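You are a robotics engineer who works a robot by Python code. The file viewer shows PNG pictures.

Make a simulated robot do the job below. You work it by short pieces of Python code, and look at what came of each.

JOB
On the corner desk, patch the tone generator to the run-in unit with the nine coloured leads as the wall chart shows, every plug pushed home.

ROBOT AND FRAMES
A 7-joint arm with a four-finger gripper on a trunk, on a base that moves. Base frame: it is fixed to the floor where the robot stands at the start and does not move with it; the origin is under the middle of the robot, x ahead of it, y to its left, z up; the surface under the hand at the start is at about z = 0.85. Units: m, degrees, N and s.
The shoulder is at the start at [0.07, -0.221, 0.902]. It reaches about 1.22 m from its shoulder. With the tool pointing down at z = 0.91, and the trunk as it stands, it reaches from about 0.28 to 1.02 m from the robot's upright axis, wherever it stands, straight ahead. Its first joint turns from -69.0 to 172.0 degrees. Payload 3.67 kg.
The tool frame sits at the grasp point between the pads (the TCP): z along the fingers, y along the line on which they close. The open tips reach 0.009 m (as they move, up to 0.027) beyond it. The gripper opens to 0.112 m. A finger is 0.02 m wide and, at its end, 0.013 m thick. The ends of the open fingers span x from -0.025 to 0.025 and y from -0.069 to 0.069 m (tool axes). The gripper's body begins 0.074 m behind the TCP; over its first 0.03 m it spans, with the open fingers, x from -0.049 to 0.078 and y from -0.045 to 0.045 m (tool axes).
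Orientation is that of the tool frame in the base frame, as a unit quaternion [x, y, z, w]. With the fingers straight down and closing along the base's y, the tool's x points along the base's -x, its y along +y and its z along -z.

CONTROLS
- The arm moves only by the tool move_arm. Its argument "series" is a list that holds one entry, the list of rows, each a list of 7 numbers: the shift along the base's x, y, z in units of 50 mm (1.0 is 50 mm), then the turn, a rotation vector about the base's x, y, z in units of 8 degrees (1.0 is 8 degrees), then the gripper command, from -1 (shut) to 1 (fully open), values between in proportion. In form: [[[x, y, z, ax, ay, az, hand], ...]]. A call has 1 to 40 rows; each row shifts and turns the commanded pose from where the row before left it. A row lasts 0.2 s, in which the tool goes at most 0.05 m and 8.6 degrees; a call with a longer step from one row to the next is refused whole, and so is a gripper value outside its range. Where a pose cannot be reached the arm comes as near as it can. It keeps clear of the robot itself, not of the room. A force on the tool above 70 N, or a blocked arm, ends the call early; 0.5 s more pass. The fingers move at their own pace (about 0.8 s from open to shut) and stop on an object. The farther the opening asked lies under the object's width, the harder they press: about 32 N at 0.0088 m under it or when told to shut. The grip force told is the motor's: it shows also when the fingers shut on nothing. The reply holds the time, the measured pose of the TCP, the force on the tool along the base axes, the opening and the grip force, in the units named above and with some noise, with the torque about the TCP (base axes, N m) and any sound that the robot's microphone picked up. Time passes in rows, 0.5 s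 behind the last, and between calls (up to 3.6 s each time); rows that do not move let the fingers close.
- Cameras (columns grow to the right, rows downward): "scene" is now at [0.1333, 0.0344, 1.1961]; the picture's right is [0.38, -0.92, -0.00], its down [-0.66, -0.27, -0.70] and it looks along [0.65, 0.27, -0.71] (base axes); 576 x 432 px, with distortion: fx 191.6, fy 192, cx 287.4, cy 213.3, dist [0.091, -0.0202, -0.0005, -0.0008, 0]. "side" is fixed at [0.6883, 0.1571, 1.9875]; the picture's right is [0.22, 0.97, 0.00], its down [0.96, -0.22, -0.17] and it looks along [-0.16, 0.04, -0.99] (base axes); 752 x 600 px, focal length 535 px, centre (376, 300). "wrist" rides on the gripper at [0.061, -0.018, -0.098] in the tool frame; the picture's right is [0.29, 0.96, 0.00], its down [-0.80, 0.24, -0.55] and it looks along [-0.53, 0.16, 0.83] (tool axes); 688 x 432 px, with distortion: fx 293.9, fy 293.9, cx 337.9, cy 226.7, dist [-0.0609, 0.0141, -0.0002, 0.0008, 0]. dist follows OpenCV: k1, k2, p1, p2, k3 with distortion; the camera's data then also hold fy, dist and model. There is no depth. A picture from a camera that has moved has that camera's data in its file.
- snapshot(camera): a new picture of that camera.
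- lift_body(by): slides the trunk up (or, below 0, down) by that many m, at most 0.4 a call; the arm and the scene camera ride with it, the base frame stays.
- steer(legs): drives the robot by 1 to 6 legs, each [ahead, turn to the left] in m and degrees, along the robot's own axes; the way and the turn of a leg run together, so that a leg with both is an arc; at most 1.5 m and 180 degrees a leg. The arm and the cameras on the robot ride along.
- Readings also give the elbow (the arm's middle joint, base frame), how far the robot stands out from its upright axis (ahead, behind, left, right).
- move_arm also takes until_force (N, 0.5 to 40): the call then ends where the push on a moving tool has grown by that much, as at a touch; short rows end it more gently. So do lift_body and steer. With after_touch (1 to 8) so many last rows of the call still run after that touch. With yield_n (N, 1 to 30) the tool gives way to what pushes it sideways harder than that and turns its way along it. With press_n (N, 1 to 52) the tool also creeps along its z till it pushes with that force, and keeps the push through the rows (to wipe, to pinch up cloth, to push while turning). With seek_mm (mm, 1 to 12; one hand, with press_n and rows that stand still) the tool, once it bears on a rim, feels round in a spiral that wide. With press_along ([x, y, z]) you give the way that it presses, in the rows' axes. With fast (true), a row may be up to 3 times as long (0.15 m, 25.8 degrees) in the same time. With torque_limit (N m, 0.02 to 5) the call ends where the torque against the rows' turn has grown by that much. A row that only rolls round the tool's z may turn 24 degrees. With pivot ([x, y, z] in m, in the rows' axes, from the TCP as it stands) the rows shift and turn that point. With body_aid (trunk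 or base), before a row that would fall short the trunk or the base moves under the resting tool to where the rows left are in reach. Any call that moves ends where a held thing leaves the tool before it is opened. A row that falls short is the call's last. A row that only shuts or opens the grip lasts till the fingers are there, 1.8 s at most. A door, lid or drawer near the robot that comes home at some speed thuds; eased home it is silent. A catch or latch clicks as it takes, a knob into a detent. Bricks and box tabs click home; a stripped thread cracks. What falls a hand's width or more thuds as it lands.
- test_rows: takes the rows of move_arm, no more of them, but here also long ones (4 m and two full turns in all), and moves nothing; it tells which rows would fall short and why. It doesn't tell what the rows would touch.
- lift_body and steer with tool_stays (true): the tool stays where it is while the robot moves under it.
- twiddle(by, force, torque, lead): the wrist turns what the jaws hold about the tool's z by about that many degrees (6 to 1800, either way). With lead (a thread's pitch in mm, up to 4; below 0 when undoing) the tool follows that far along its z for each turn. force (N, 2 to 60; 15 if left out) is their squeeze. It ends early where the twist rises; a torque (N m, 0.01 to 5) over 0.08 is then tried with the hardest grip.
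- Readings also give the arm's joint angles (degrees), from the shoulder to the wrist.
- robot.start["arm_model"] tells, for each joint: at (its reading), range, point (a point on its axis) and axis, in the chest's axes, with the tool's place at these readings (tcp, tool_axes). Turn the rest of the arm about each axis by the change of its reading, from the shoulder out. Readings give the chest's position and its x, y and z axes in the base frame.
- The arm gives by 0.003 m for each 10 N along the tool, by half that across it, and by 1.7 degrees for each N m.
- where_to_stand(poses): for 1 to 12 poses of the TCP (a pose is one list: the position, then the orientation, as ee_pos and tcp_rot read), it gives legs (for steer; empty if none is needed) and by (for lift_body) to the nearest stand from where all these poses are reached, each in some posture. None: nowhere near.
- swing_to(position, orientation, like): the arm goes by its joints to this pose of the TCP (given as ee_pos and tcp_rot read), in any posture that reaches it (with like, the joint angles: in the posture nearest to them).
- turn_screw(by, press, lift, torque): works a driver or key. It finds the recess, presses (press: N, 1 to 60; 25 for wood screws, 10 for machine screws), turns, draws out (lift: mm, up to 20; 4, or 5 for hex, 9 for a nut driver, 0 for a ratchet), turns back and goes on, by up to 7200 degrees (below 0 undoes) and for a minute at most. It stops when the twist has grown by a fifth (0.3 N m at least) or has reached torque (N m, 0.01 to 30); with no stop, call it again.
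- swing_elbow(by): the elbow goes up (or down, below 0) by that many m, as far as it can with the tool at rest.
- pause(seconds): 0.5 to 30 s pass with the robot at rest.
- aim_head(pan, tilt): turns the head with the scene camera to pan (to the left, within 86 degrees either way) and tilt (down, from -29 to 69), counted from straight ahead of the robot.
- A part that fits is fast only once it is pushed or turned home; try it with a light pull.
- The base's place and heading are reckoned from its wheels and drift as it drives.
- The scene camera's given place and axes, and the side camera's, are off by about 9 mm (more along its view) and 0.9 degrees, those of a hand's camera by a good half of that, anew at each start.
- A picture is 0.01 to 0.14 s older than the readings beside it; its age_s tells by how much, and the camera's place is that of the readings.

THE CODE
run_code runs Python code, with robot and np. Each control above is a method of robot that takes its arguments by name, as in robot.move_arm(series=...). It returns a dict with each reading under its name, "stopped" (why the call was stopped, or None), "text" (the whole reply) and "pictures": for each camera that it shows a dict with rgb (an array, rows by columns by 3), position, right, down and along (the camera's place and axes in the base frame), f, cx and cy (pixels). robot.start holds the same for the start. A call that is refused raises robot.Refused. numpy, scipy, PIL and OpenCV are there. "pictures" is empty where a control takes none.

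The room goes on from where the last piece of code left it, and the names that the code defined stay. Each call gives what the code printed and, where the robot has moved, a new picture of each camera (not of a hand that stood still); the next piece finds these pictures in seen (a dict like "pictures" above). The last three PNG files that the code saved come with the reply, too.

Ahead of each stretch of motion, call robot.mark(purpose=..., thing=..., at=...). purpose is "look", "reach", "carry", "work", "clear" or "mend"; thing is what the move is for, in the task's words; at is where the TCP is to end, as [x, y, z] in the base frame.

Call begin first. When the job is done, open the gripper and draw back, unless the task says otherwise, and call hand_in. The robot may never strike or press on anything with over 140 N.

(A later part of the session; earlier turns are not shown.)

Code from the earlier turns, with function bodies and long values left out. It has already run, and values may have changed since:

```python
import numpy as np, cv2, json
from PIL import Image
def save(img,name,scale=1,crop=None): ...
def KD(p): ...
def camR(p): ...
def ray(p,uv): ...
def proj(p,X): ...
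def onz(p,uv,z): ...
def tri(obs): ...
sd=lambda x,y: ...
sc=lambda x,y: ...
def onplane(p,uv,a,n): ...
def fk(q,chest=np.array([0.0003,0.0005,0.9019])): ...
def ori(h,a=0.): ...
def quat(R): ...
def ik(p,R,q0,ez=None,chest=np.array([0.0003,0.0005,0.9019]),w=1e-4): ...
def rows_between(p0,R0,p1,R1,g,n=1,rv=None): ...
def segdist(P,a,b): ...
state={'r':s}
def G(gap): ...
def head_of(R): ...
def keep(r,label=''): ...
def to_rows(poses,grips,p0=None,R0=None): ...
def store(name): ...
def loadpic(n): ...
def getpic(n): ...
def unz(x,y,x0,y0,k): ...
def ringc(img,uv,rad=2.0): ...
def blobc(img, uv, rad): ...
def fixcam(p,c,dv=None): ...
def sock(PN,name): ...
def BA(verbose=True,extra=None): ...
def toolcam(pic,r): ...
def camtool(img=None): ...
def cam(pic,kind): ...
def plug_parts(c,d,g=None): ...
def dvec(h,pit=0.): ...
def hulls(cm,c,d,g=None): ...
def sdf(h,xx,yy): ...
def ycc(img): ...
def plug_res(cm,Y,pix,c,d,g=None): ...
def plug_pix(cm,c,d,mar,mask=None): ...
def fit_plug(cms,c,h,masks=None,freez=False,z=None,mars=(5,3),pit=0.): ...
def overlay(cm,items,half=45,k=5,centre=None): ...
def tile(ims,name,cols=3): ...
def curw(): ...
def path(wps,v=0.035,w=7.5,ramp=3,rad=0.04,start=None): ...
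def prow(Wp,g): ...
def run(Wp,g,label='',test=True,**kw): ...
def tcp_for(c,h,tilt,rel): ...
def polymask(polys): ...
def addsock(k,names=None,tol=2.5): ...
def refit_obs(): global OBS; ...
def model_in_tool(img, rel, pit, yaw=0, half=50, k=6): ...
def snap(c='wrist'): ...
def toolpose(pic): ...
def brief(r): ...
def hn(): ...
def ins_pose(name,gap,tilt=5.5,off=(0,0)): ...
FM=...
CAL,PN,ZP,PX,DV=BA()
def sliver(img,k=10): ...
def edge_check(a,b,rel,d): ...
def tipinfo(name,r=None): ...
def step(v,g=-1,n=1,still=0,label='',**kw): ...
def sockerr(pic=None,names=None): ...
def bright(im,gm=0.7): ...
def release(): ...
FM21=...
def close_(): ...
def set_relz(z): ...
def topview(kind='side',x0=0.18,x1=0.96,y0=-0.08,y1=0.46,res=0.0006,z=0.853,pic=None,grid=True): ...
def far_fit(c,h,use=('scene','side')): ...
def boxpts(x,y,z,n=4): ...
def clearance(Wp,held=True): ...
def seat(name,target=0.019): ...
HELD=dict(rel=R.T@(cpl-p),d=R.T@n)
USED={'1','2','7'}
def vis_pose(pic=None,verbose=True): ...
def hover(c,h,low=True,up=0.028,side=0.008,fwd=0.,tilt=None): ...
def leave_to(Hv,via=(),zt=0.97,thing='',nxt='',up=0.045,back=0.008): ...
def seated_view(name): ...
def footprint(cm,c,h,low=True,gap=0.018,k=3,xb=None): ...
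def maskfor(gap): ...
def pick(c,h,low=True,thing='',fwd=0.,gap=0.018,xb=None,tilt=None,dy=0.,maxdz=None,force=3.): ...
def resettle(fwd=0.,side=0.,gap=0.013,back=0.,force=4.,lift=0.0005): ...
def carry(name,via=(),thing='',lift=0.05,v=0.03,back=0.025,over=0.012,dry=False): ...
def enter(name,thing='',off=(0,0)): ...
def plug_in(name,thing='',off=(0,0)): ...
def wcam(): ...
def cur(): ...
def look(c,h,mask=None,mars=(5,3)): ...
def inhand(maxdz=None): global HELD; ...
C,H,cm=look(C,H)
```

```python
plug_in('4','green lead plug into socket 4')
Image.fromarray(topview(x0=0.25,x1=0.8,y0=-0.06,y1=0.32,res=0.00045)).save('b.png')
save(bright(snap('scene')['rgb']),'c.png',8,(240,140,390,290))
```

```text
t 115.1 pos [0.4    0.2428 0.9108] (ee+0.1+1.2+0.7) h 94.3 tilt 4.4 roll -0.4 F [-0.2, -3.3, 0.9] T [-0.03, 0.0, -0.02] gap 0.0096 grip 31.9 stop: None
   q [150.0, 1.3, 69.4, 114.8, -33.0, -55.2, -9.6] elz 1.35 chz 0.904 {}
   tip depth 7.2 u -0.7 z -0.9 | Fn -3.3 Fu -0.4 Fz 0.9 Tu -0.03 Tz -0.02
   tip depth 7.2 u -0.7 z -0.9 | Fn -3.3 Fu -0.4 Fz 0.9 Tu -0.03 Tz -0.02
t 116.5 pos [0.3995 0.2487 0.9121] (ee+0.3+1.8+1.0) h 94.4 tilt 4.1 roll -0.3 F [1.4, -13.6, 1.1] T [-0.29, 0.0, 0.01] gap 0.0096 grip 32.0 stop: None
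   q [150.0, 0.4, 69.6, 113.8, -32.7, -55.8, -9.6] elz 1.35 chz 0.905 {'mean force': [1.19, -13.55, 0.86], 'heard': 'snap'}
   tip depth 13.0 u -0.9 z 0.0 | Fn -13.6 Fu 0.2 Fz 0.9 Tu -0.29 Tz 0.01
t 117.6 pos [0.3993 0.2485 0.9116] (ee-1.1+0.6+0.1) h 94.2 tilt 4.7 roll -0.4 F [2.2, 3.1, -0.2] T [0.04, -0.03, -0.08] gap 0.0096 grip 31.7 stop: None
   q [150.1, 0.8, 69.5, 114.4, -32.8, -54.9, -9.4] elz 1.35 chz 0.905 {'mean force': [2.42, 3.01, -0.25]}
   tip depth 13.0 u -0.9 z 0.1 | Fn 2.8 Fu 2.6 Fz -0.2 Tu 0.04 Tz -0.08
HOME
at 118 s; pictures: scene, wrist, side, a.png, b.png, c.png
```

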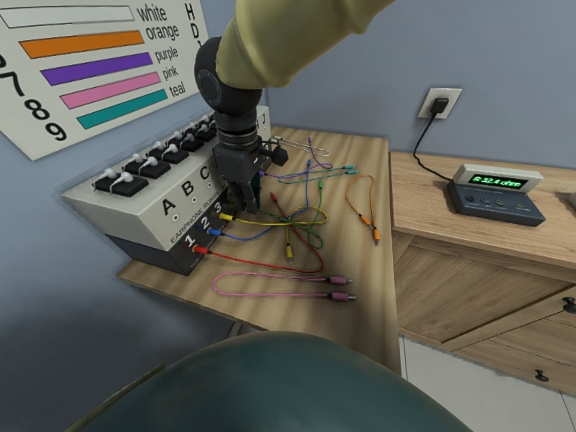

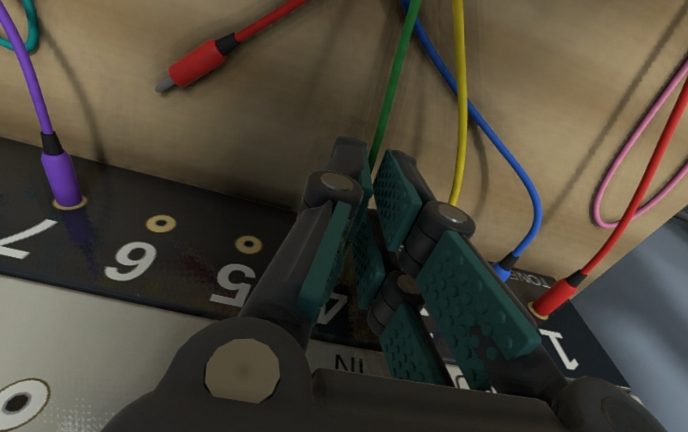

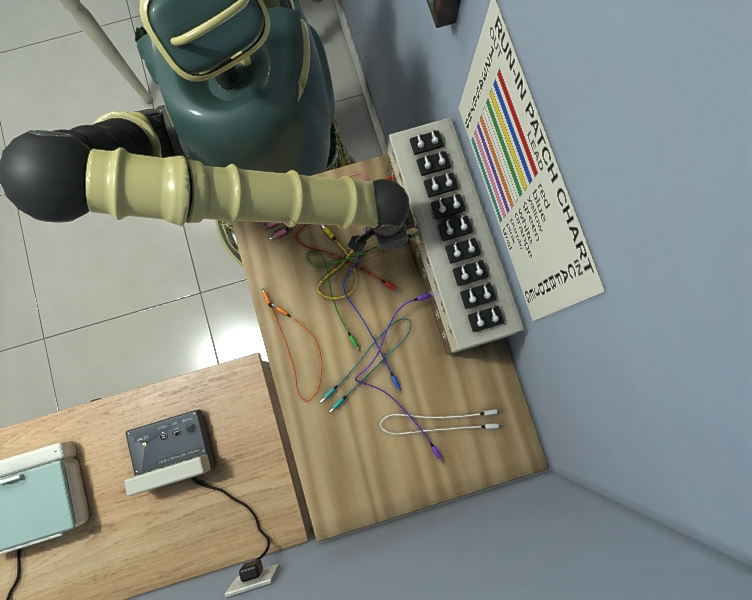

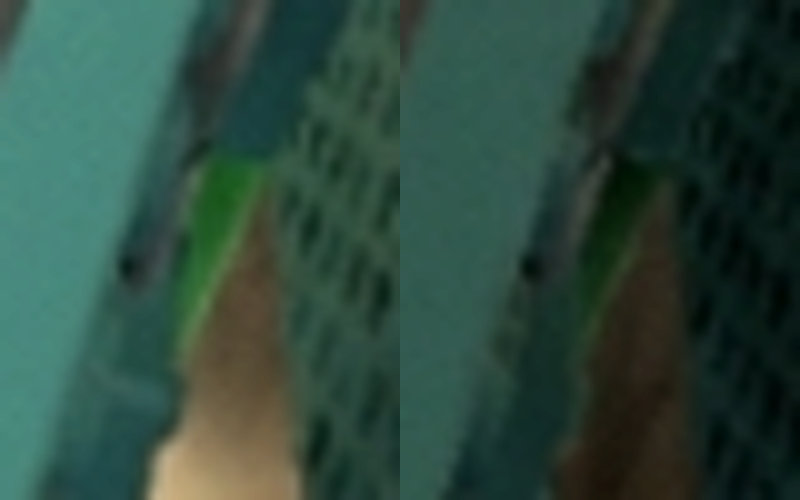

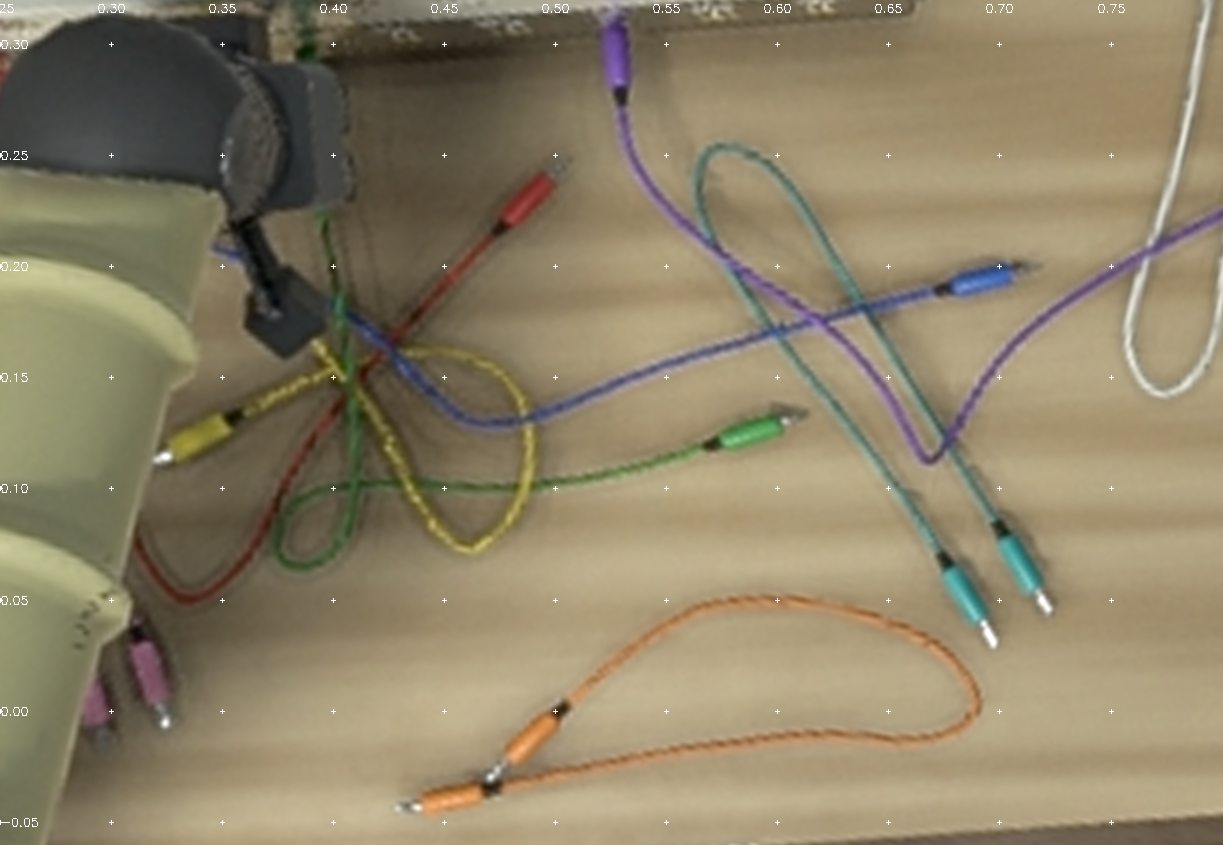

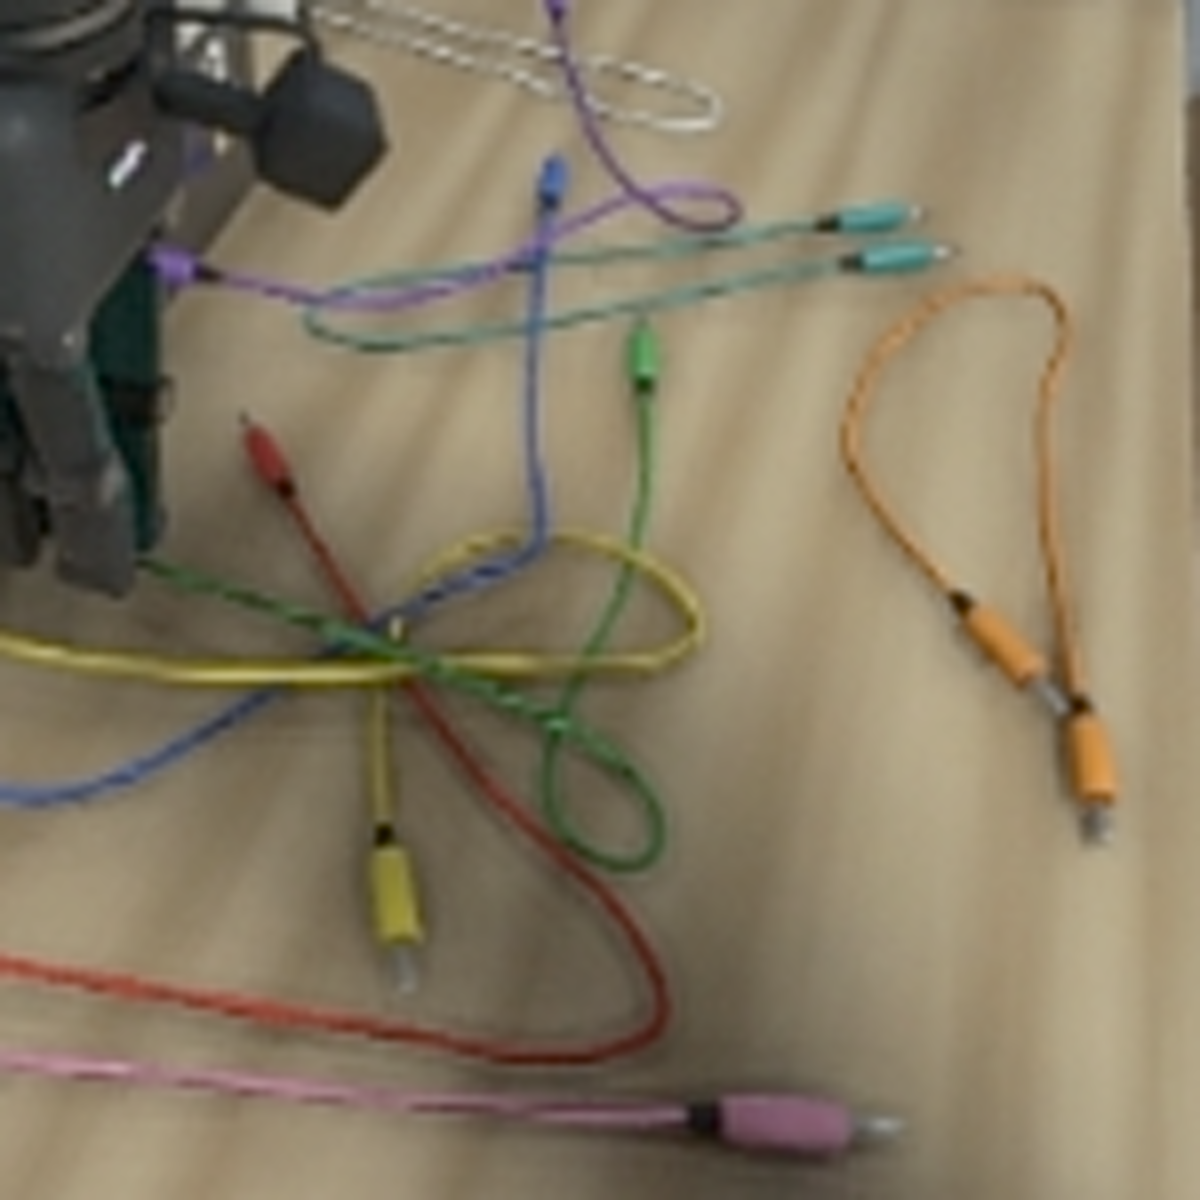

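```python
cm=cam(snap(),'wrist');C,H,_,e=fit_plug([cm],np.array([0.487,0.23,ZP]),46,[FM]);print(C,H,e)
r=leave_to(hover(C,H,False),zt=0.955,thing='green lead plug in socket 4',nxt='red lead second plug',back=0.012)
C,H,cm=look(C,H);tile([footprint(cm,C,H,False,k=3),seated_view('4')],'a.png')
```

```text
[0.4886 0.2302 0.8553] 45.590450081350056 3.2798688520885806
clear [ 4  9 20 26 29 30 32 34 37 37 37]
t 118.3 pos [0.3989 0.2471 0.9119] (ee-0.7+1.1+0.2) h 94.2 tilt 4.5 roll 0.1 F [0.2, -0.8, -0.7] T [0.01, 0.0, 0.01] gap 0.0207 grip 0.0 stop: None
   q [149.8, 0.9, 69.6, 114.2, -32.5, -55.4, -9.7] elz 1.35 chz 0.905 {'mean force': [0.56, 1.07, -0.18]}
t 120.8 pos [0.4801 0.2109 0.9041] (ee-0.2+0.3+0.5) h 45.9 tilt -0.1 roll -0.1 F [-0.6, 0.0, 0.8] T [0.04, 0.01, 0.01] gap 0.0207 grip 0.0 stop: None
   q [156.4, -3.4, 55.1, 109.8, -21.2, -55.6, 19.9] elz 1.37 chz 0.905 {}
plug [0.4871 0.2293 0.8553] h 45.6 err 3.3 moved [-1.5 -0.9  0. ] in tool [-0.0181  0.0079  0.0488]
at 121 s; pictures: scene, wrist, side, a.png
```

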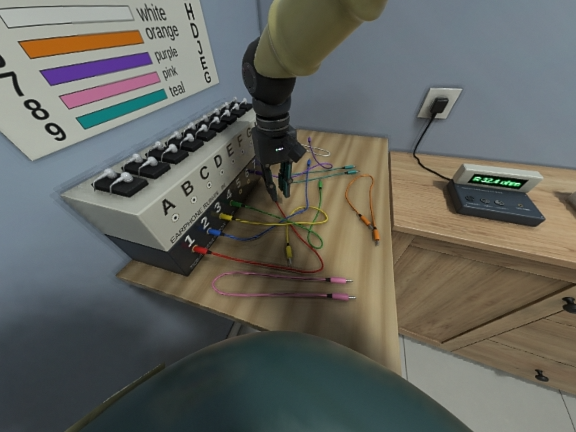

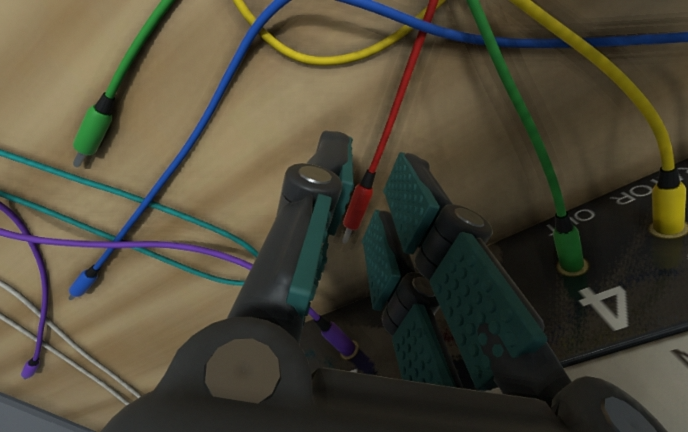

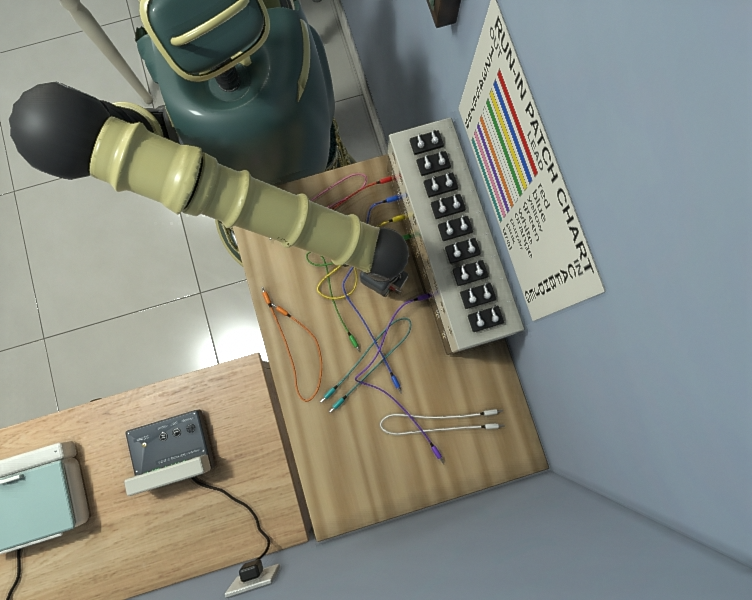

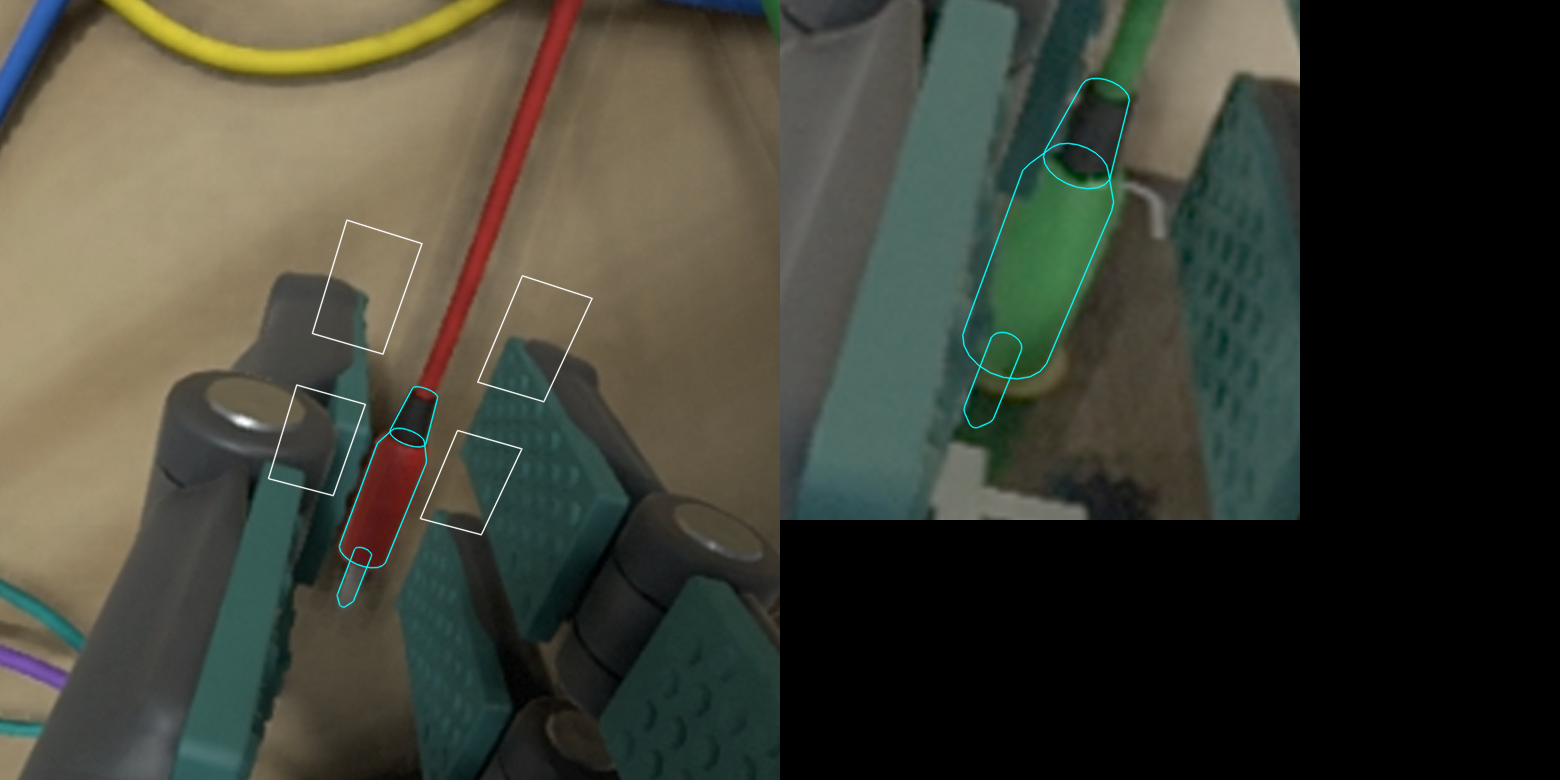

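```python
if pick(C,H,False,'red lead second plug'):
    r=carry('C',[[0.41,0.195,0.985,80,0]],'red lead second plug to socket C',lift=0.05,over=0.0,v=0.025)
```

```text
t 123.7 pos [0.4721 0.2123 0.877 ] (ee-0.1-0.3+0.6) h 45.3 tilt 0.0 roll -0.1 F [-0.2, 0.1, 0.9] T [0.0, 0.0, 0.01] gap 0.0178 grip 0.1 stop: stopped in row 12: the force on the tool changed by as much as was asked; the commanded pose now lies on the row's line, as far along as the tool got
   q [156.1, -4.9, 54.5, 111.7, -21.3, -52.1, 21.1] elz 1.37 chz 0.905 {'stopped in row 12': "the force on the tool changed by as much as was asked; the commanded pose now lies on the row's line, as far along as the tool got"}
   touch dz 0.5
   in hand [-23.627    1.0946  21.7206] yaw -0.0 err 2.0 moved [0.9 0.5 0. ]
   z by vision 21.7 by touch 21.5
rel [-23.608    0.5     21.6933]
t 124.2 pos [0.4723 0.2121 0.8768] (ee-0.1-0.3+0.6) h 45.3 tilt 0.0 roll -0.1 F [0.0, -0.1, -0.9] T [0.01, 0.02, 0.0] gap 0.0097 grip 32.1 stop: None
   q [156.0, -4.9, 54.5, 111.7, -21.3, -52.1, 21.1] elz 1.37 chz 0.905 {'mean force': [0.15, -0.24, 0.12]}
clear [23 33 34 37 41 44 42 39 31 17  5  1] tilt 0.0
t 126.9 pos [0.3545 0.2336 0.9976] (ee-0.3+0.4+0.7) h 94.1 tilt -0.1 roll -0.0 F [-0.1, 0.0, -1.1] T [0.0, 0.01, 0.0] gap 0.0097 grip 32.0 stop: None
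   q [155.7, 3.4, 74.9, 111.7, -26.5, -67.3, -9.8] elz 1.38 chz 0.905 {}
   vis: cam->true [-0.4  0.1  0.7] ee->true [ 0.2 -0.8 -0.7] [('5', [0.3, -0.1]), ('6', [0.0, -0.0]), ('8', [-0.1, 0.0]), ('D', [-0.1, -0.0]), ('E', [-0.0, 0.0]), ('F', [0.0, 0.0])]
   tip depth -6.9 u -1.8 z -0.1 | Fn 0.0 Fu -0.1 Fz -1.1 Tu 0.00 Tz 0.00
at 127 s; pictures: scene, wrist, side, a.png
```

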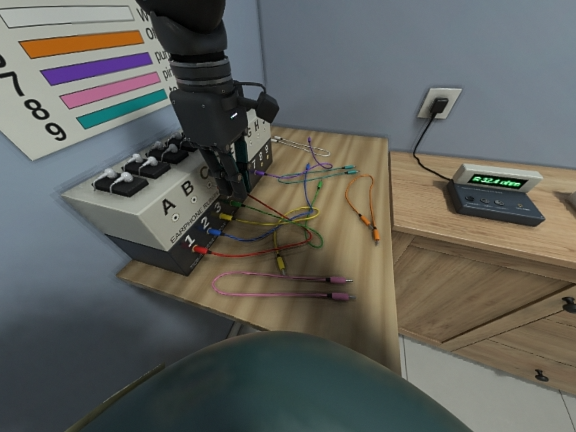

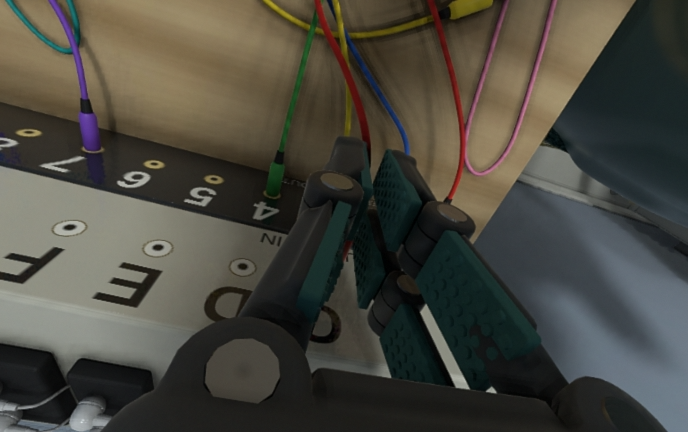

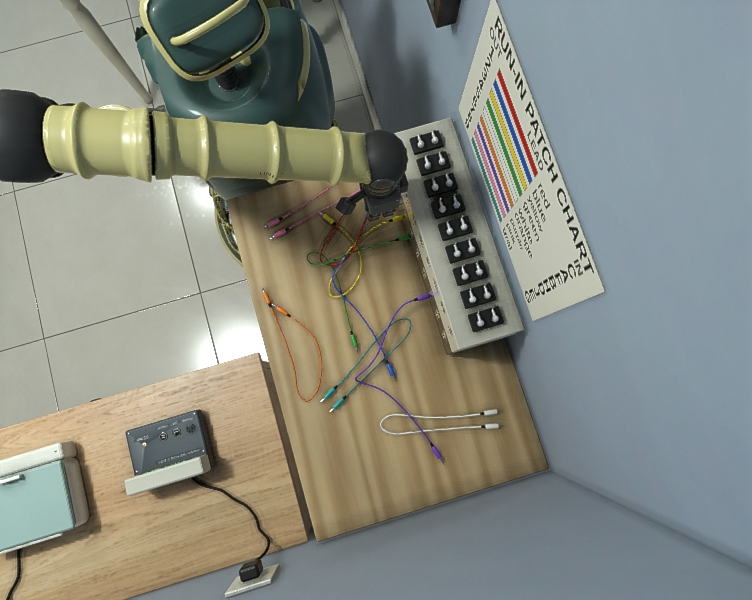

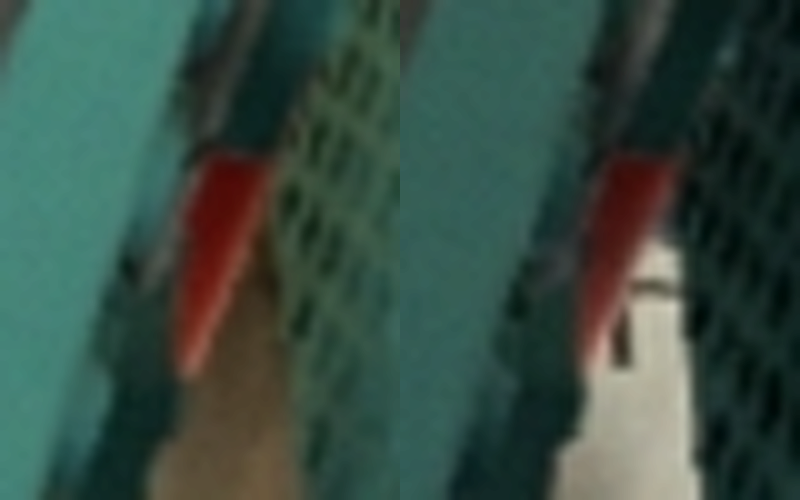

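```python
plug_in('C','red lead second plug into socket C')
def overview(x0=0.22,x1=0.92,y0=-0.06,y1=0.40):
    Image.fromarray(topview(x0=x0,x1=x1,y0=y0,y1=y1,res=0.00052)).save('b.png')
    save(bright(snap('scene')['rgb']),'c.png',7,(200,130,390,310))
overview()
```

```text
t 129.0 pos [0.3553 0.2475 0.9967] (ee+0.0+1.9+0.7) h 94.5 tilt -0.4 roll 0.1 F [-1.8, -2.3, -4.0] T [-0.22, 0.05, 0.08] gap 0.0097 grip 32.1 stop: None
   q [155.4, 1.8, 75.1, 110.0, -26.3, -67.5, -10.1] elz 1.37 chz 0.905 {}
   tip depth 7.1 u -0.4 z -1.1 | Fn -2.2 Fu -2.0 Fz -4.0 Tu -0.22 Tz 0.08
   tip depth 7.1 u -0.4 z -1.1 | Fn -2.2 Fu -2.0 Fz -4.0 Tu -0.22 Tz 0.08
t 130.5 pos [0.3549 0.2541 0.9968] (ee+0.1+0.9+1.9) h 94.7 tilt -0.5 roll 0.0 F [-3.5, -16.2, -0.2] T [-0.3, 0.05, 0.15] gap 0.0097 grip 31.9 stop: None
   q [155.3, 0.8, 75.2, 109.1, -26.1, -67.8, -10.2] elz 1.37 chz 0.904 {'mean force': [-3.09, -15.68, 0.84], 'heard': 'snap'}
   tip depth 13.7 u -0.5 z -1.0 | Fn -15.4 Fu -4.2 Fz 0.8 Tu -0.30 Tz 0.15
t 131.6 pos [0.3548 0.2539 0.9964] (ee+0.0+0.8+1.9) h 94.6 tilt 0.1 roll -0.1 F [-2.4, 2.5, -3.3] T [-0.05, 0.02, 0.06] gap 0.0097 grip 32.1 stop: None
   q [155.5, 1.3, 75.1, 109.6, -26.2, -67.1, -10.0] elz 1.37 chz 0.904 {'mean force': [-1.37, 2.73, -3.27]}
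   tip depth 13.7 u -0.4 z -1.0 | Fn 2.8 Fu -1.2 Fz -3.3 Tu -0.05 Tz 0.06
HOME
at 132 s; pictures: scene, wrist, side, a.png, b.png, c.png
```

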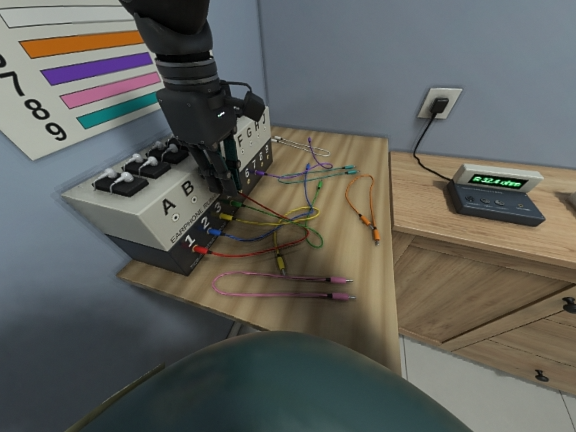

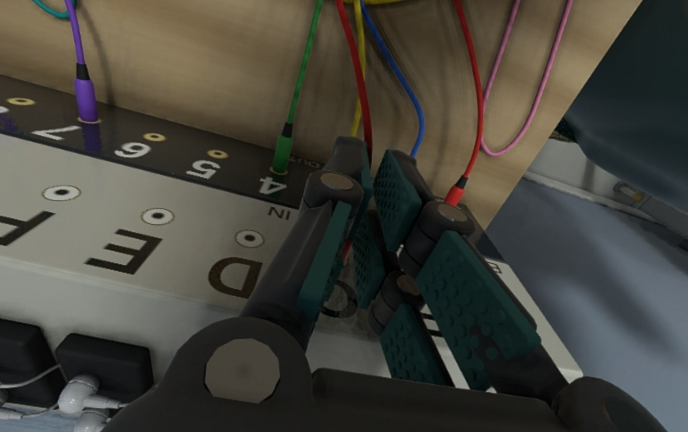

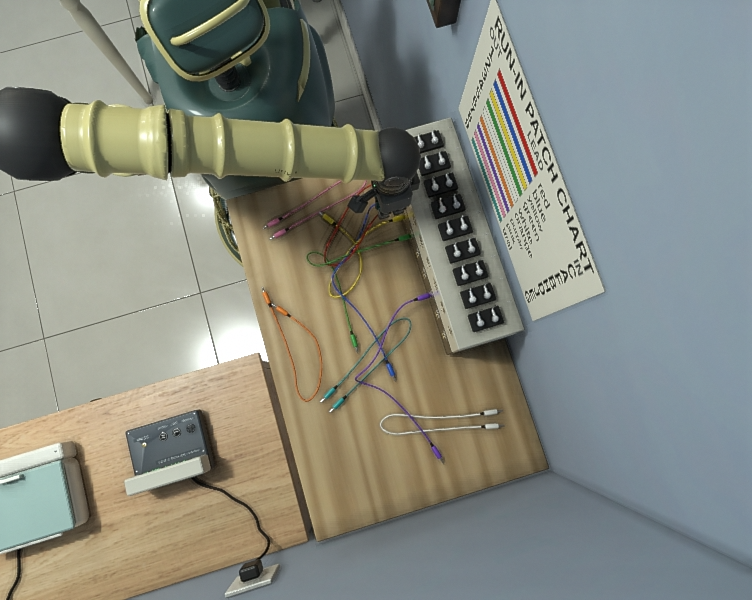

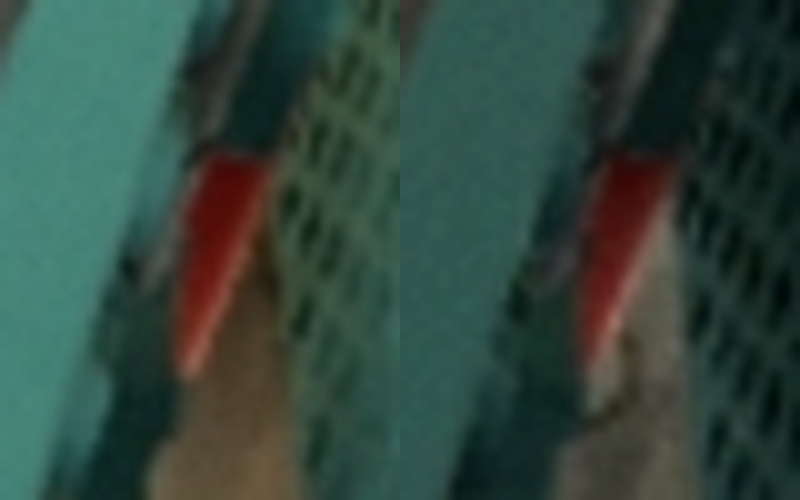

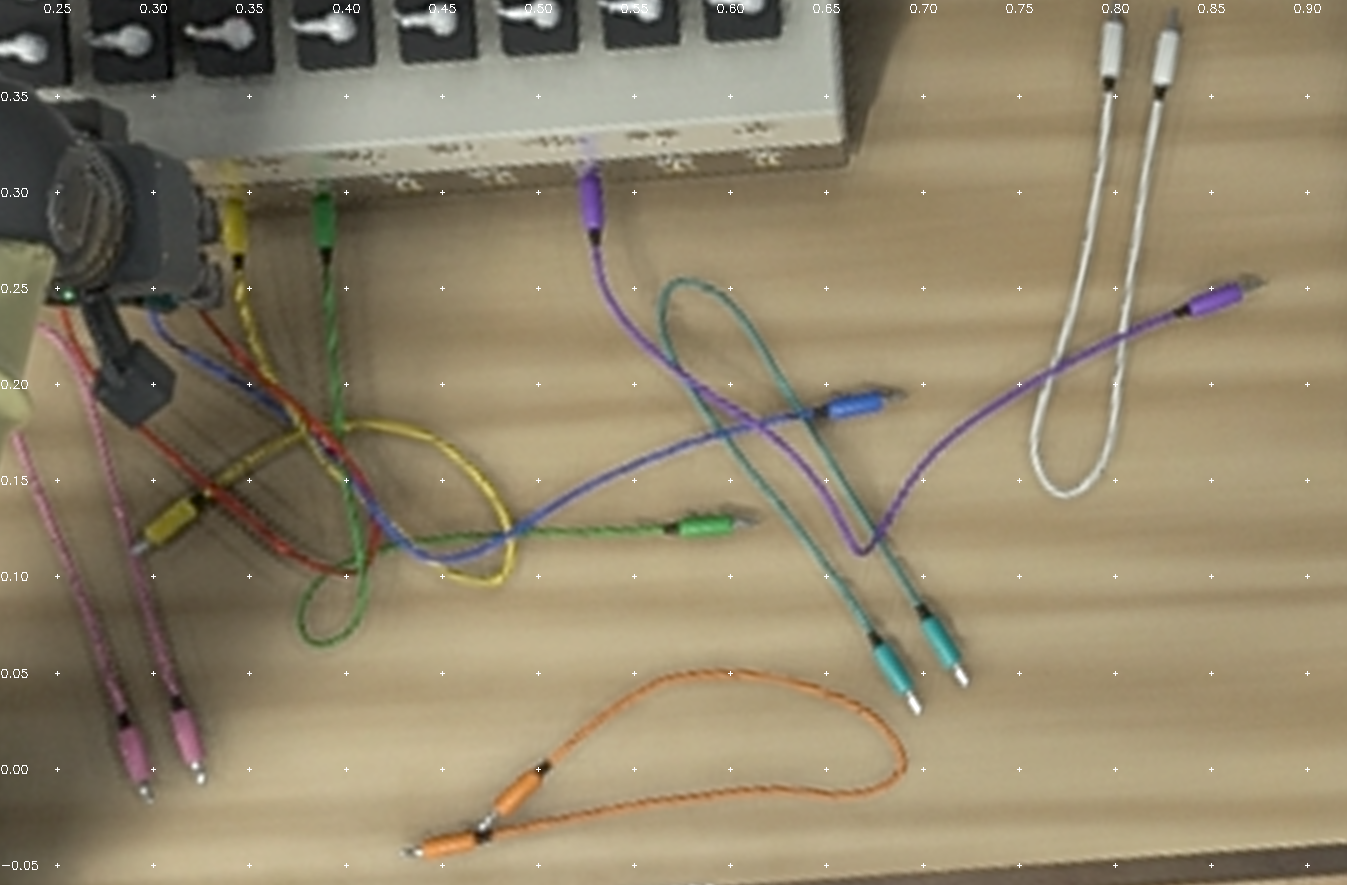

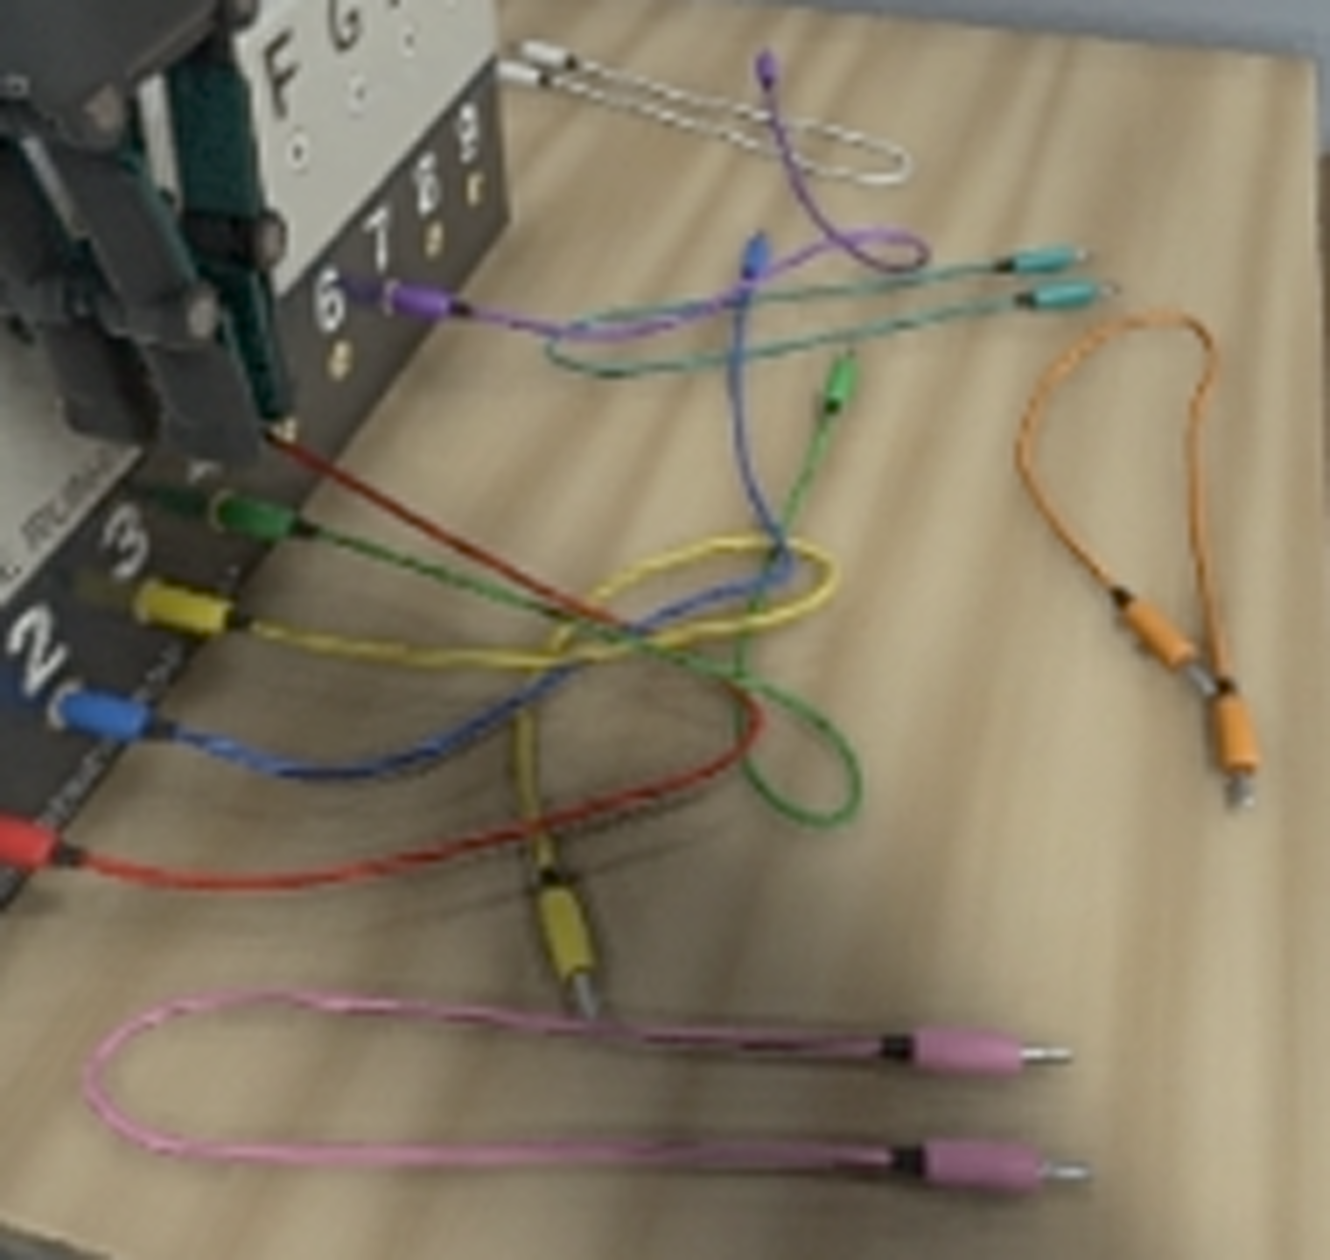

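```python
C,H=far_fit([0.49,-0.012],228)
r=leave_to(hover(C,H),via=[[0.41,0.16,1.04,120,1],[0.49,0.04,1.0,200,2]],thing='red lead plug in socket C',nxt='orange lead plug',up=0.04)
C,H,cm=look(C,H);tile([footprint(cm,C,H,k=3),seated_view('C')],'a.png')
```

```text
far fit [ 0.4902 -0.0111  0.8553] h 223.7 err 5.5
clear [ 12  18  39  63  82  99 113 126 136 145 155 158 154 150 146 141 134 126 107  74  54  47]
t 132.6 pos [0.3549 0.2541 0.996 ] (ee+0.6+0.8+1.0) h 94.5 tilt 0.2 roll -0.1 F [-0.3, 0.3, -0.5] T [-0.02, -0.03, 0.0] gap 0.0205 grip 0.0 stop: None
   q [155.4, 1.3, 75.1, 109.6, -26.2, -66.9, -10.0] elz 1.37 chz 0.904 {'mean force': [-0.36, 0.37, -0.16]}
t 137.5 pos [0.5061 0.0131 0.9076] (ee-0.4+0.4+0.4) h -136.6 tilt 3.1 roll 0.3 F [0.3, 0.1, -0.2] T [0.0, -0.01, 0.01] gap 0.0205 grip 0.0 stop: None
   q [118.1, 30.9, 88.7, 121.3, -60.6, -91.1, -133.4] elz 1.12 chz 0.904 {}
plug [ 0.4897 -0.0119  0.8553] h 223.2 err 7.4 moved [-0.6 -0.8  0. ] in tool [-0.0261  0.0067  0.0539]
at 137 s; pictures: scene, wrist, side, a.png
```

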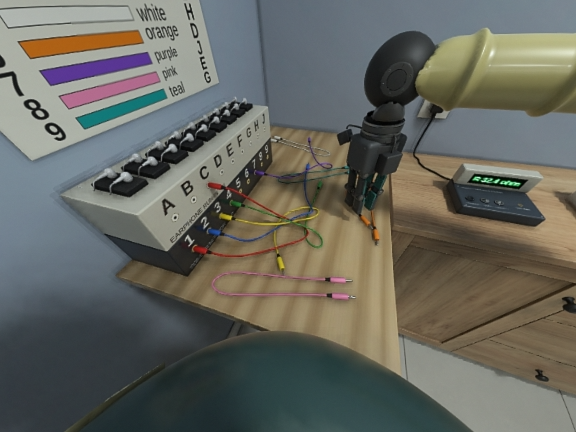

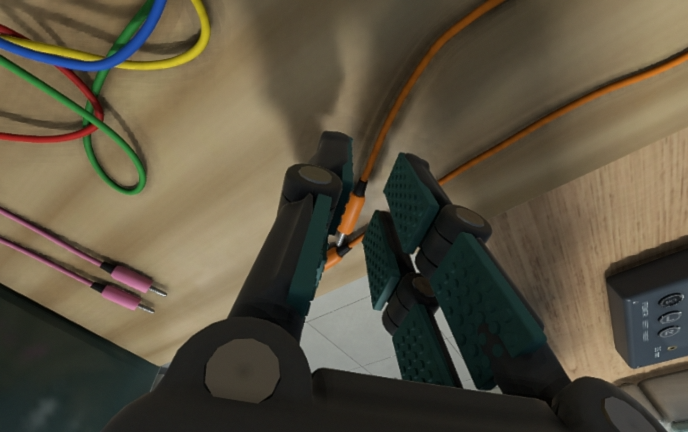

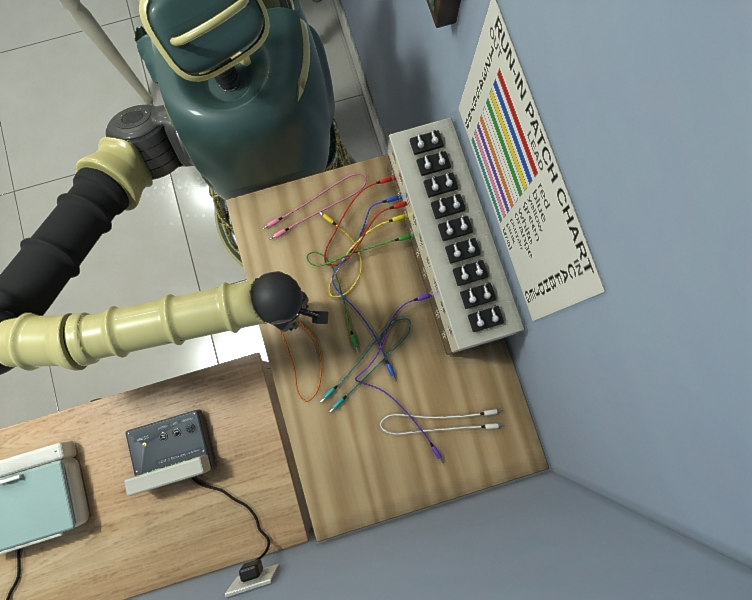

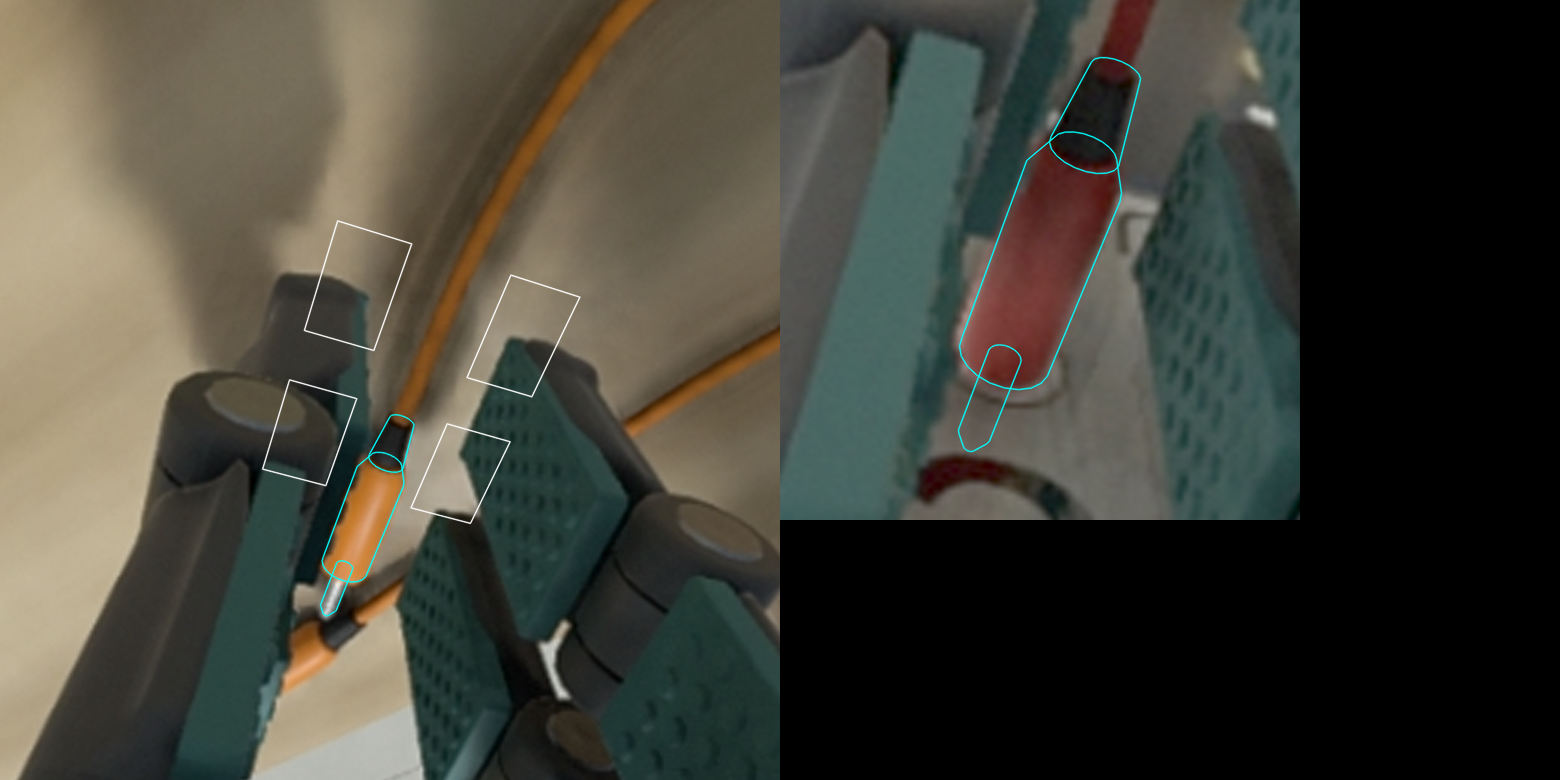

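```python
if pick(C,H,True,'orange lead plug',gap=0.016,dy=0.0008):
    c0=curw();E=np.array([0.505,0.19,1.26,110,3])
    robot.mark(purpose='carry',thing='orange lead plug to socket 6',at=E[:3].tolist())
    r=run(path([c0+[0,0.005,0.06,0,0],[0.52,0.13,1.10,160,3],E],v=0.03,rad=0.06),-1,'lift')
    save(bright(snap('scene')['rgb']),'c.png',4,(200,0,440,310))
```

```text
t 140.5 pos [0.5125 0.0106 0.8775] (ee-0.0+0.8+0.9) h -136.5 tilt 2.4 roll 0.0 F [0.5, 0.4, -0.2] T [0.01, 0.02, 0.0] gap 0.0156 grip 0.0 stop: stopped in row 13: the force on the tool changed by as much as was asked; the commanded pose now lies on the row's line, as far along as the tool got
   q [116.6, 31.6, 86.7, 122.7, -63.5, -88.6, -133.6] elz 1.11 chz 0.903 {'stopped in row 13': "the force on the tool changed by as much as was asked; the commanded pose now lies on the row's line, as far along as the tool got"}
   touch dz -0.1
   in hand [-30.6453   0.6056  23.5618] yaw 1.8 err 6.3 moved [0.3 0.3 0. ]
   z by vision 23.6 by touch 24.2
rel [-31.058    0.5     24.1167]
t 141.1 pos [0.5132 0.011  0.8776] (ee-0.6+0.2+0.5) h -136.5 tilt 2.3 roll 0.0 F [-0.5, -0.3, -0.3] T [0.02, -0.01, -0.03] gap 0.0095 grip 31.6 stop: None
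   q [116.6, 31.5, 86.7, 122.7, -63.5, -88.6, -133.6] elz 1.11 chz 0.903 {'mean force': [-0.53, -0.03, 0.42]}
t 145.3 pos [0.5045 0.1903 1.2605] (ee-0.3+0.1+0.2) h 110.1 tilt 3.3 roll -0.1 F [0.0, 0.5, -0.6] T [0.02, 0.01, 0.01] gap 0.0095 grip 32.2 stop: None
   q [151.6, 7.0, 77.0, 77.2, -27.6, -98.5, -40.7] elz 1.36 chz 0.904 {}
at 146 s; pictures: scene, wrist, side, a.png, c.png
```

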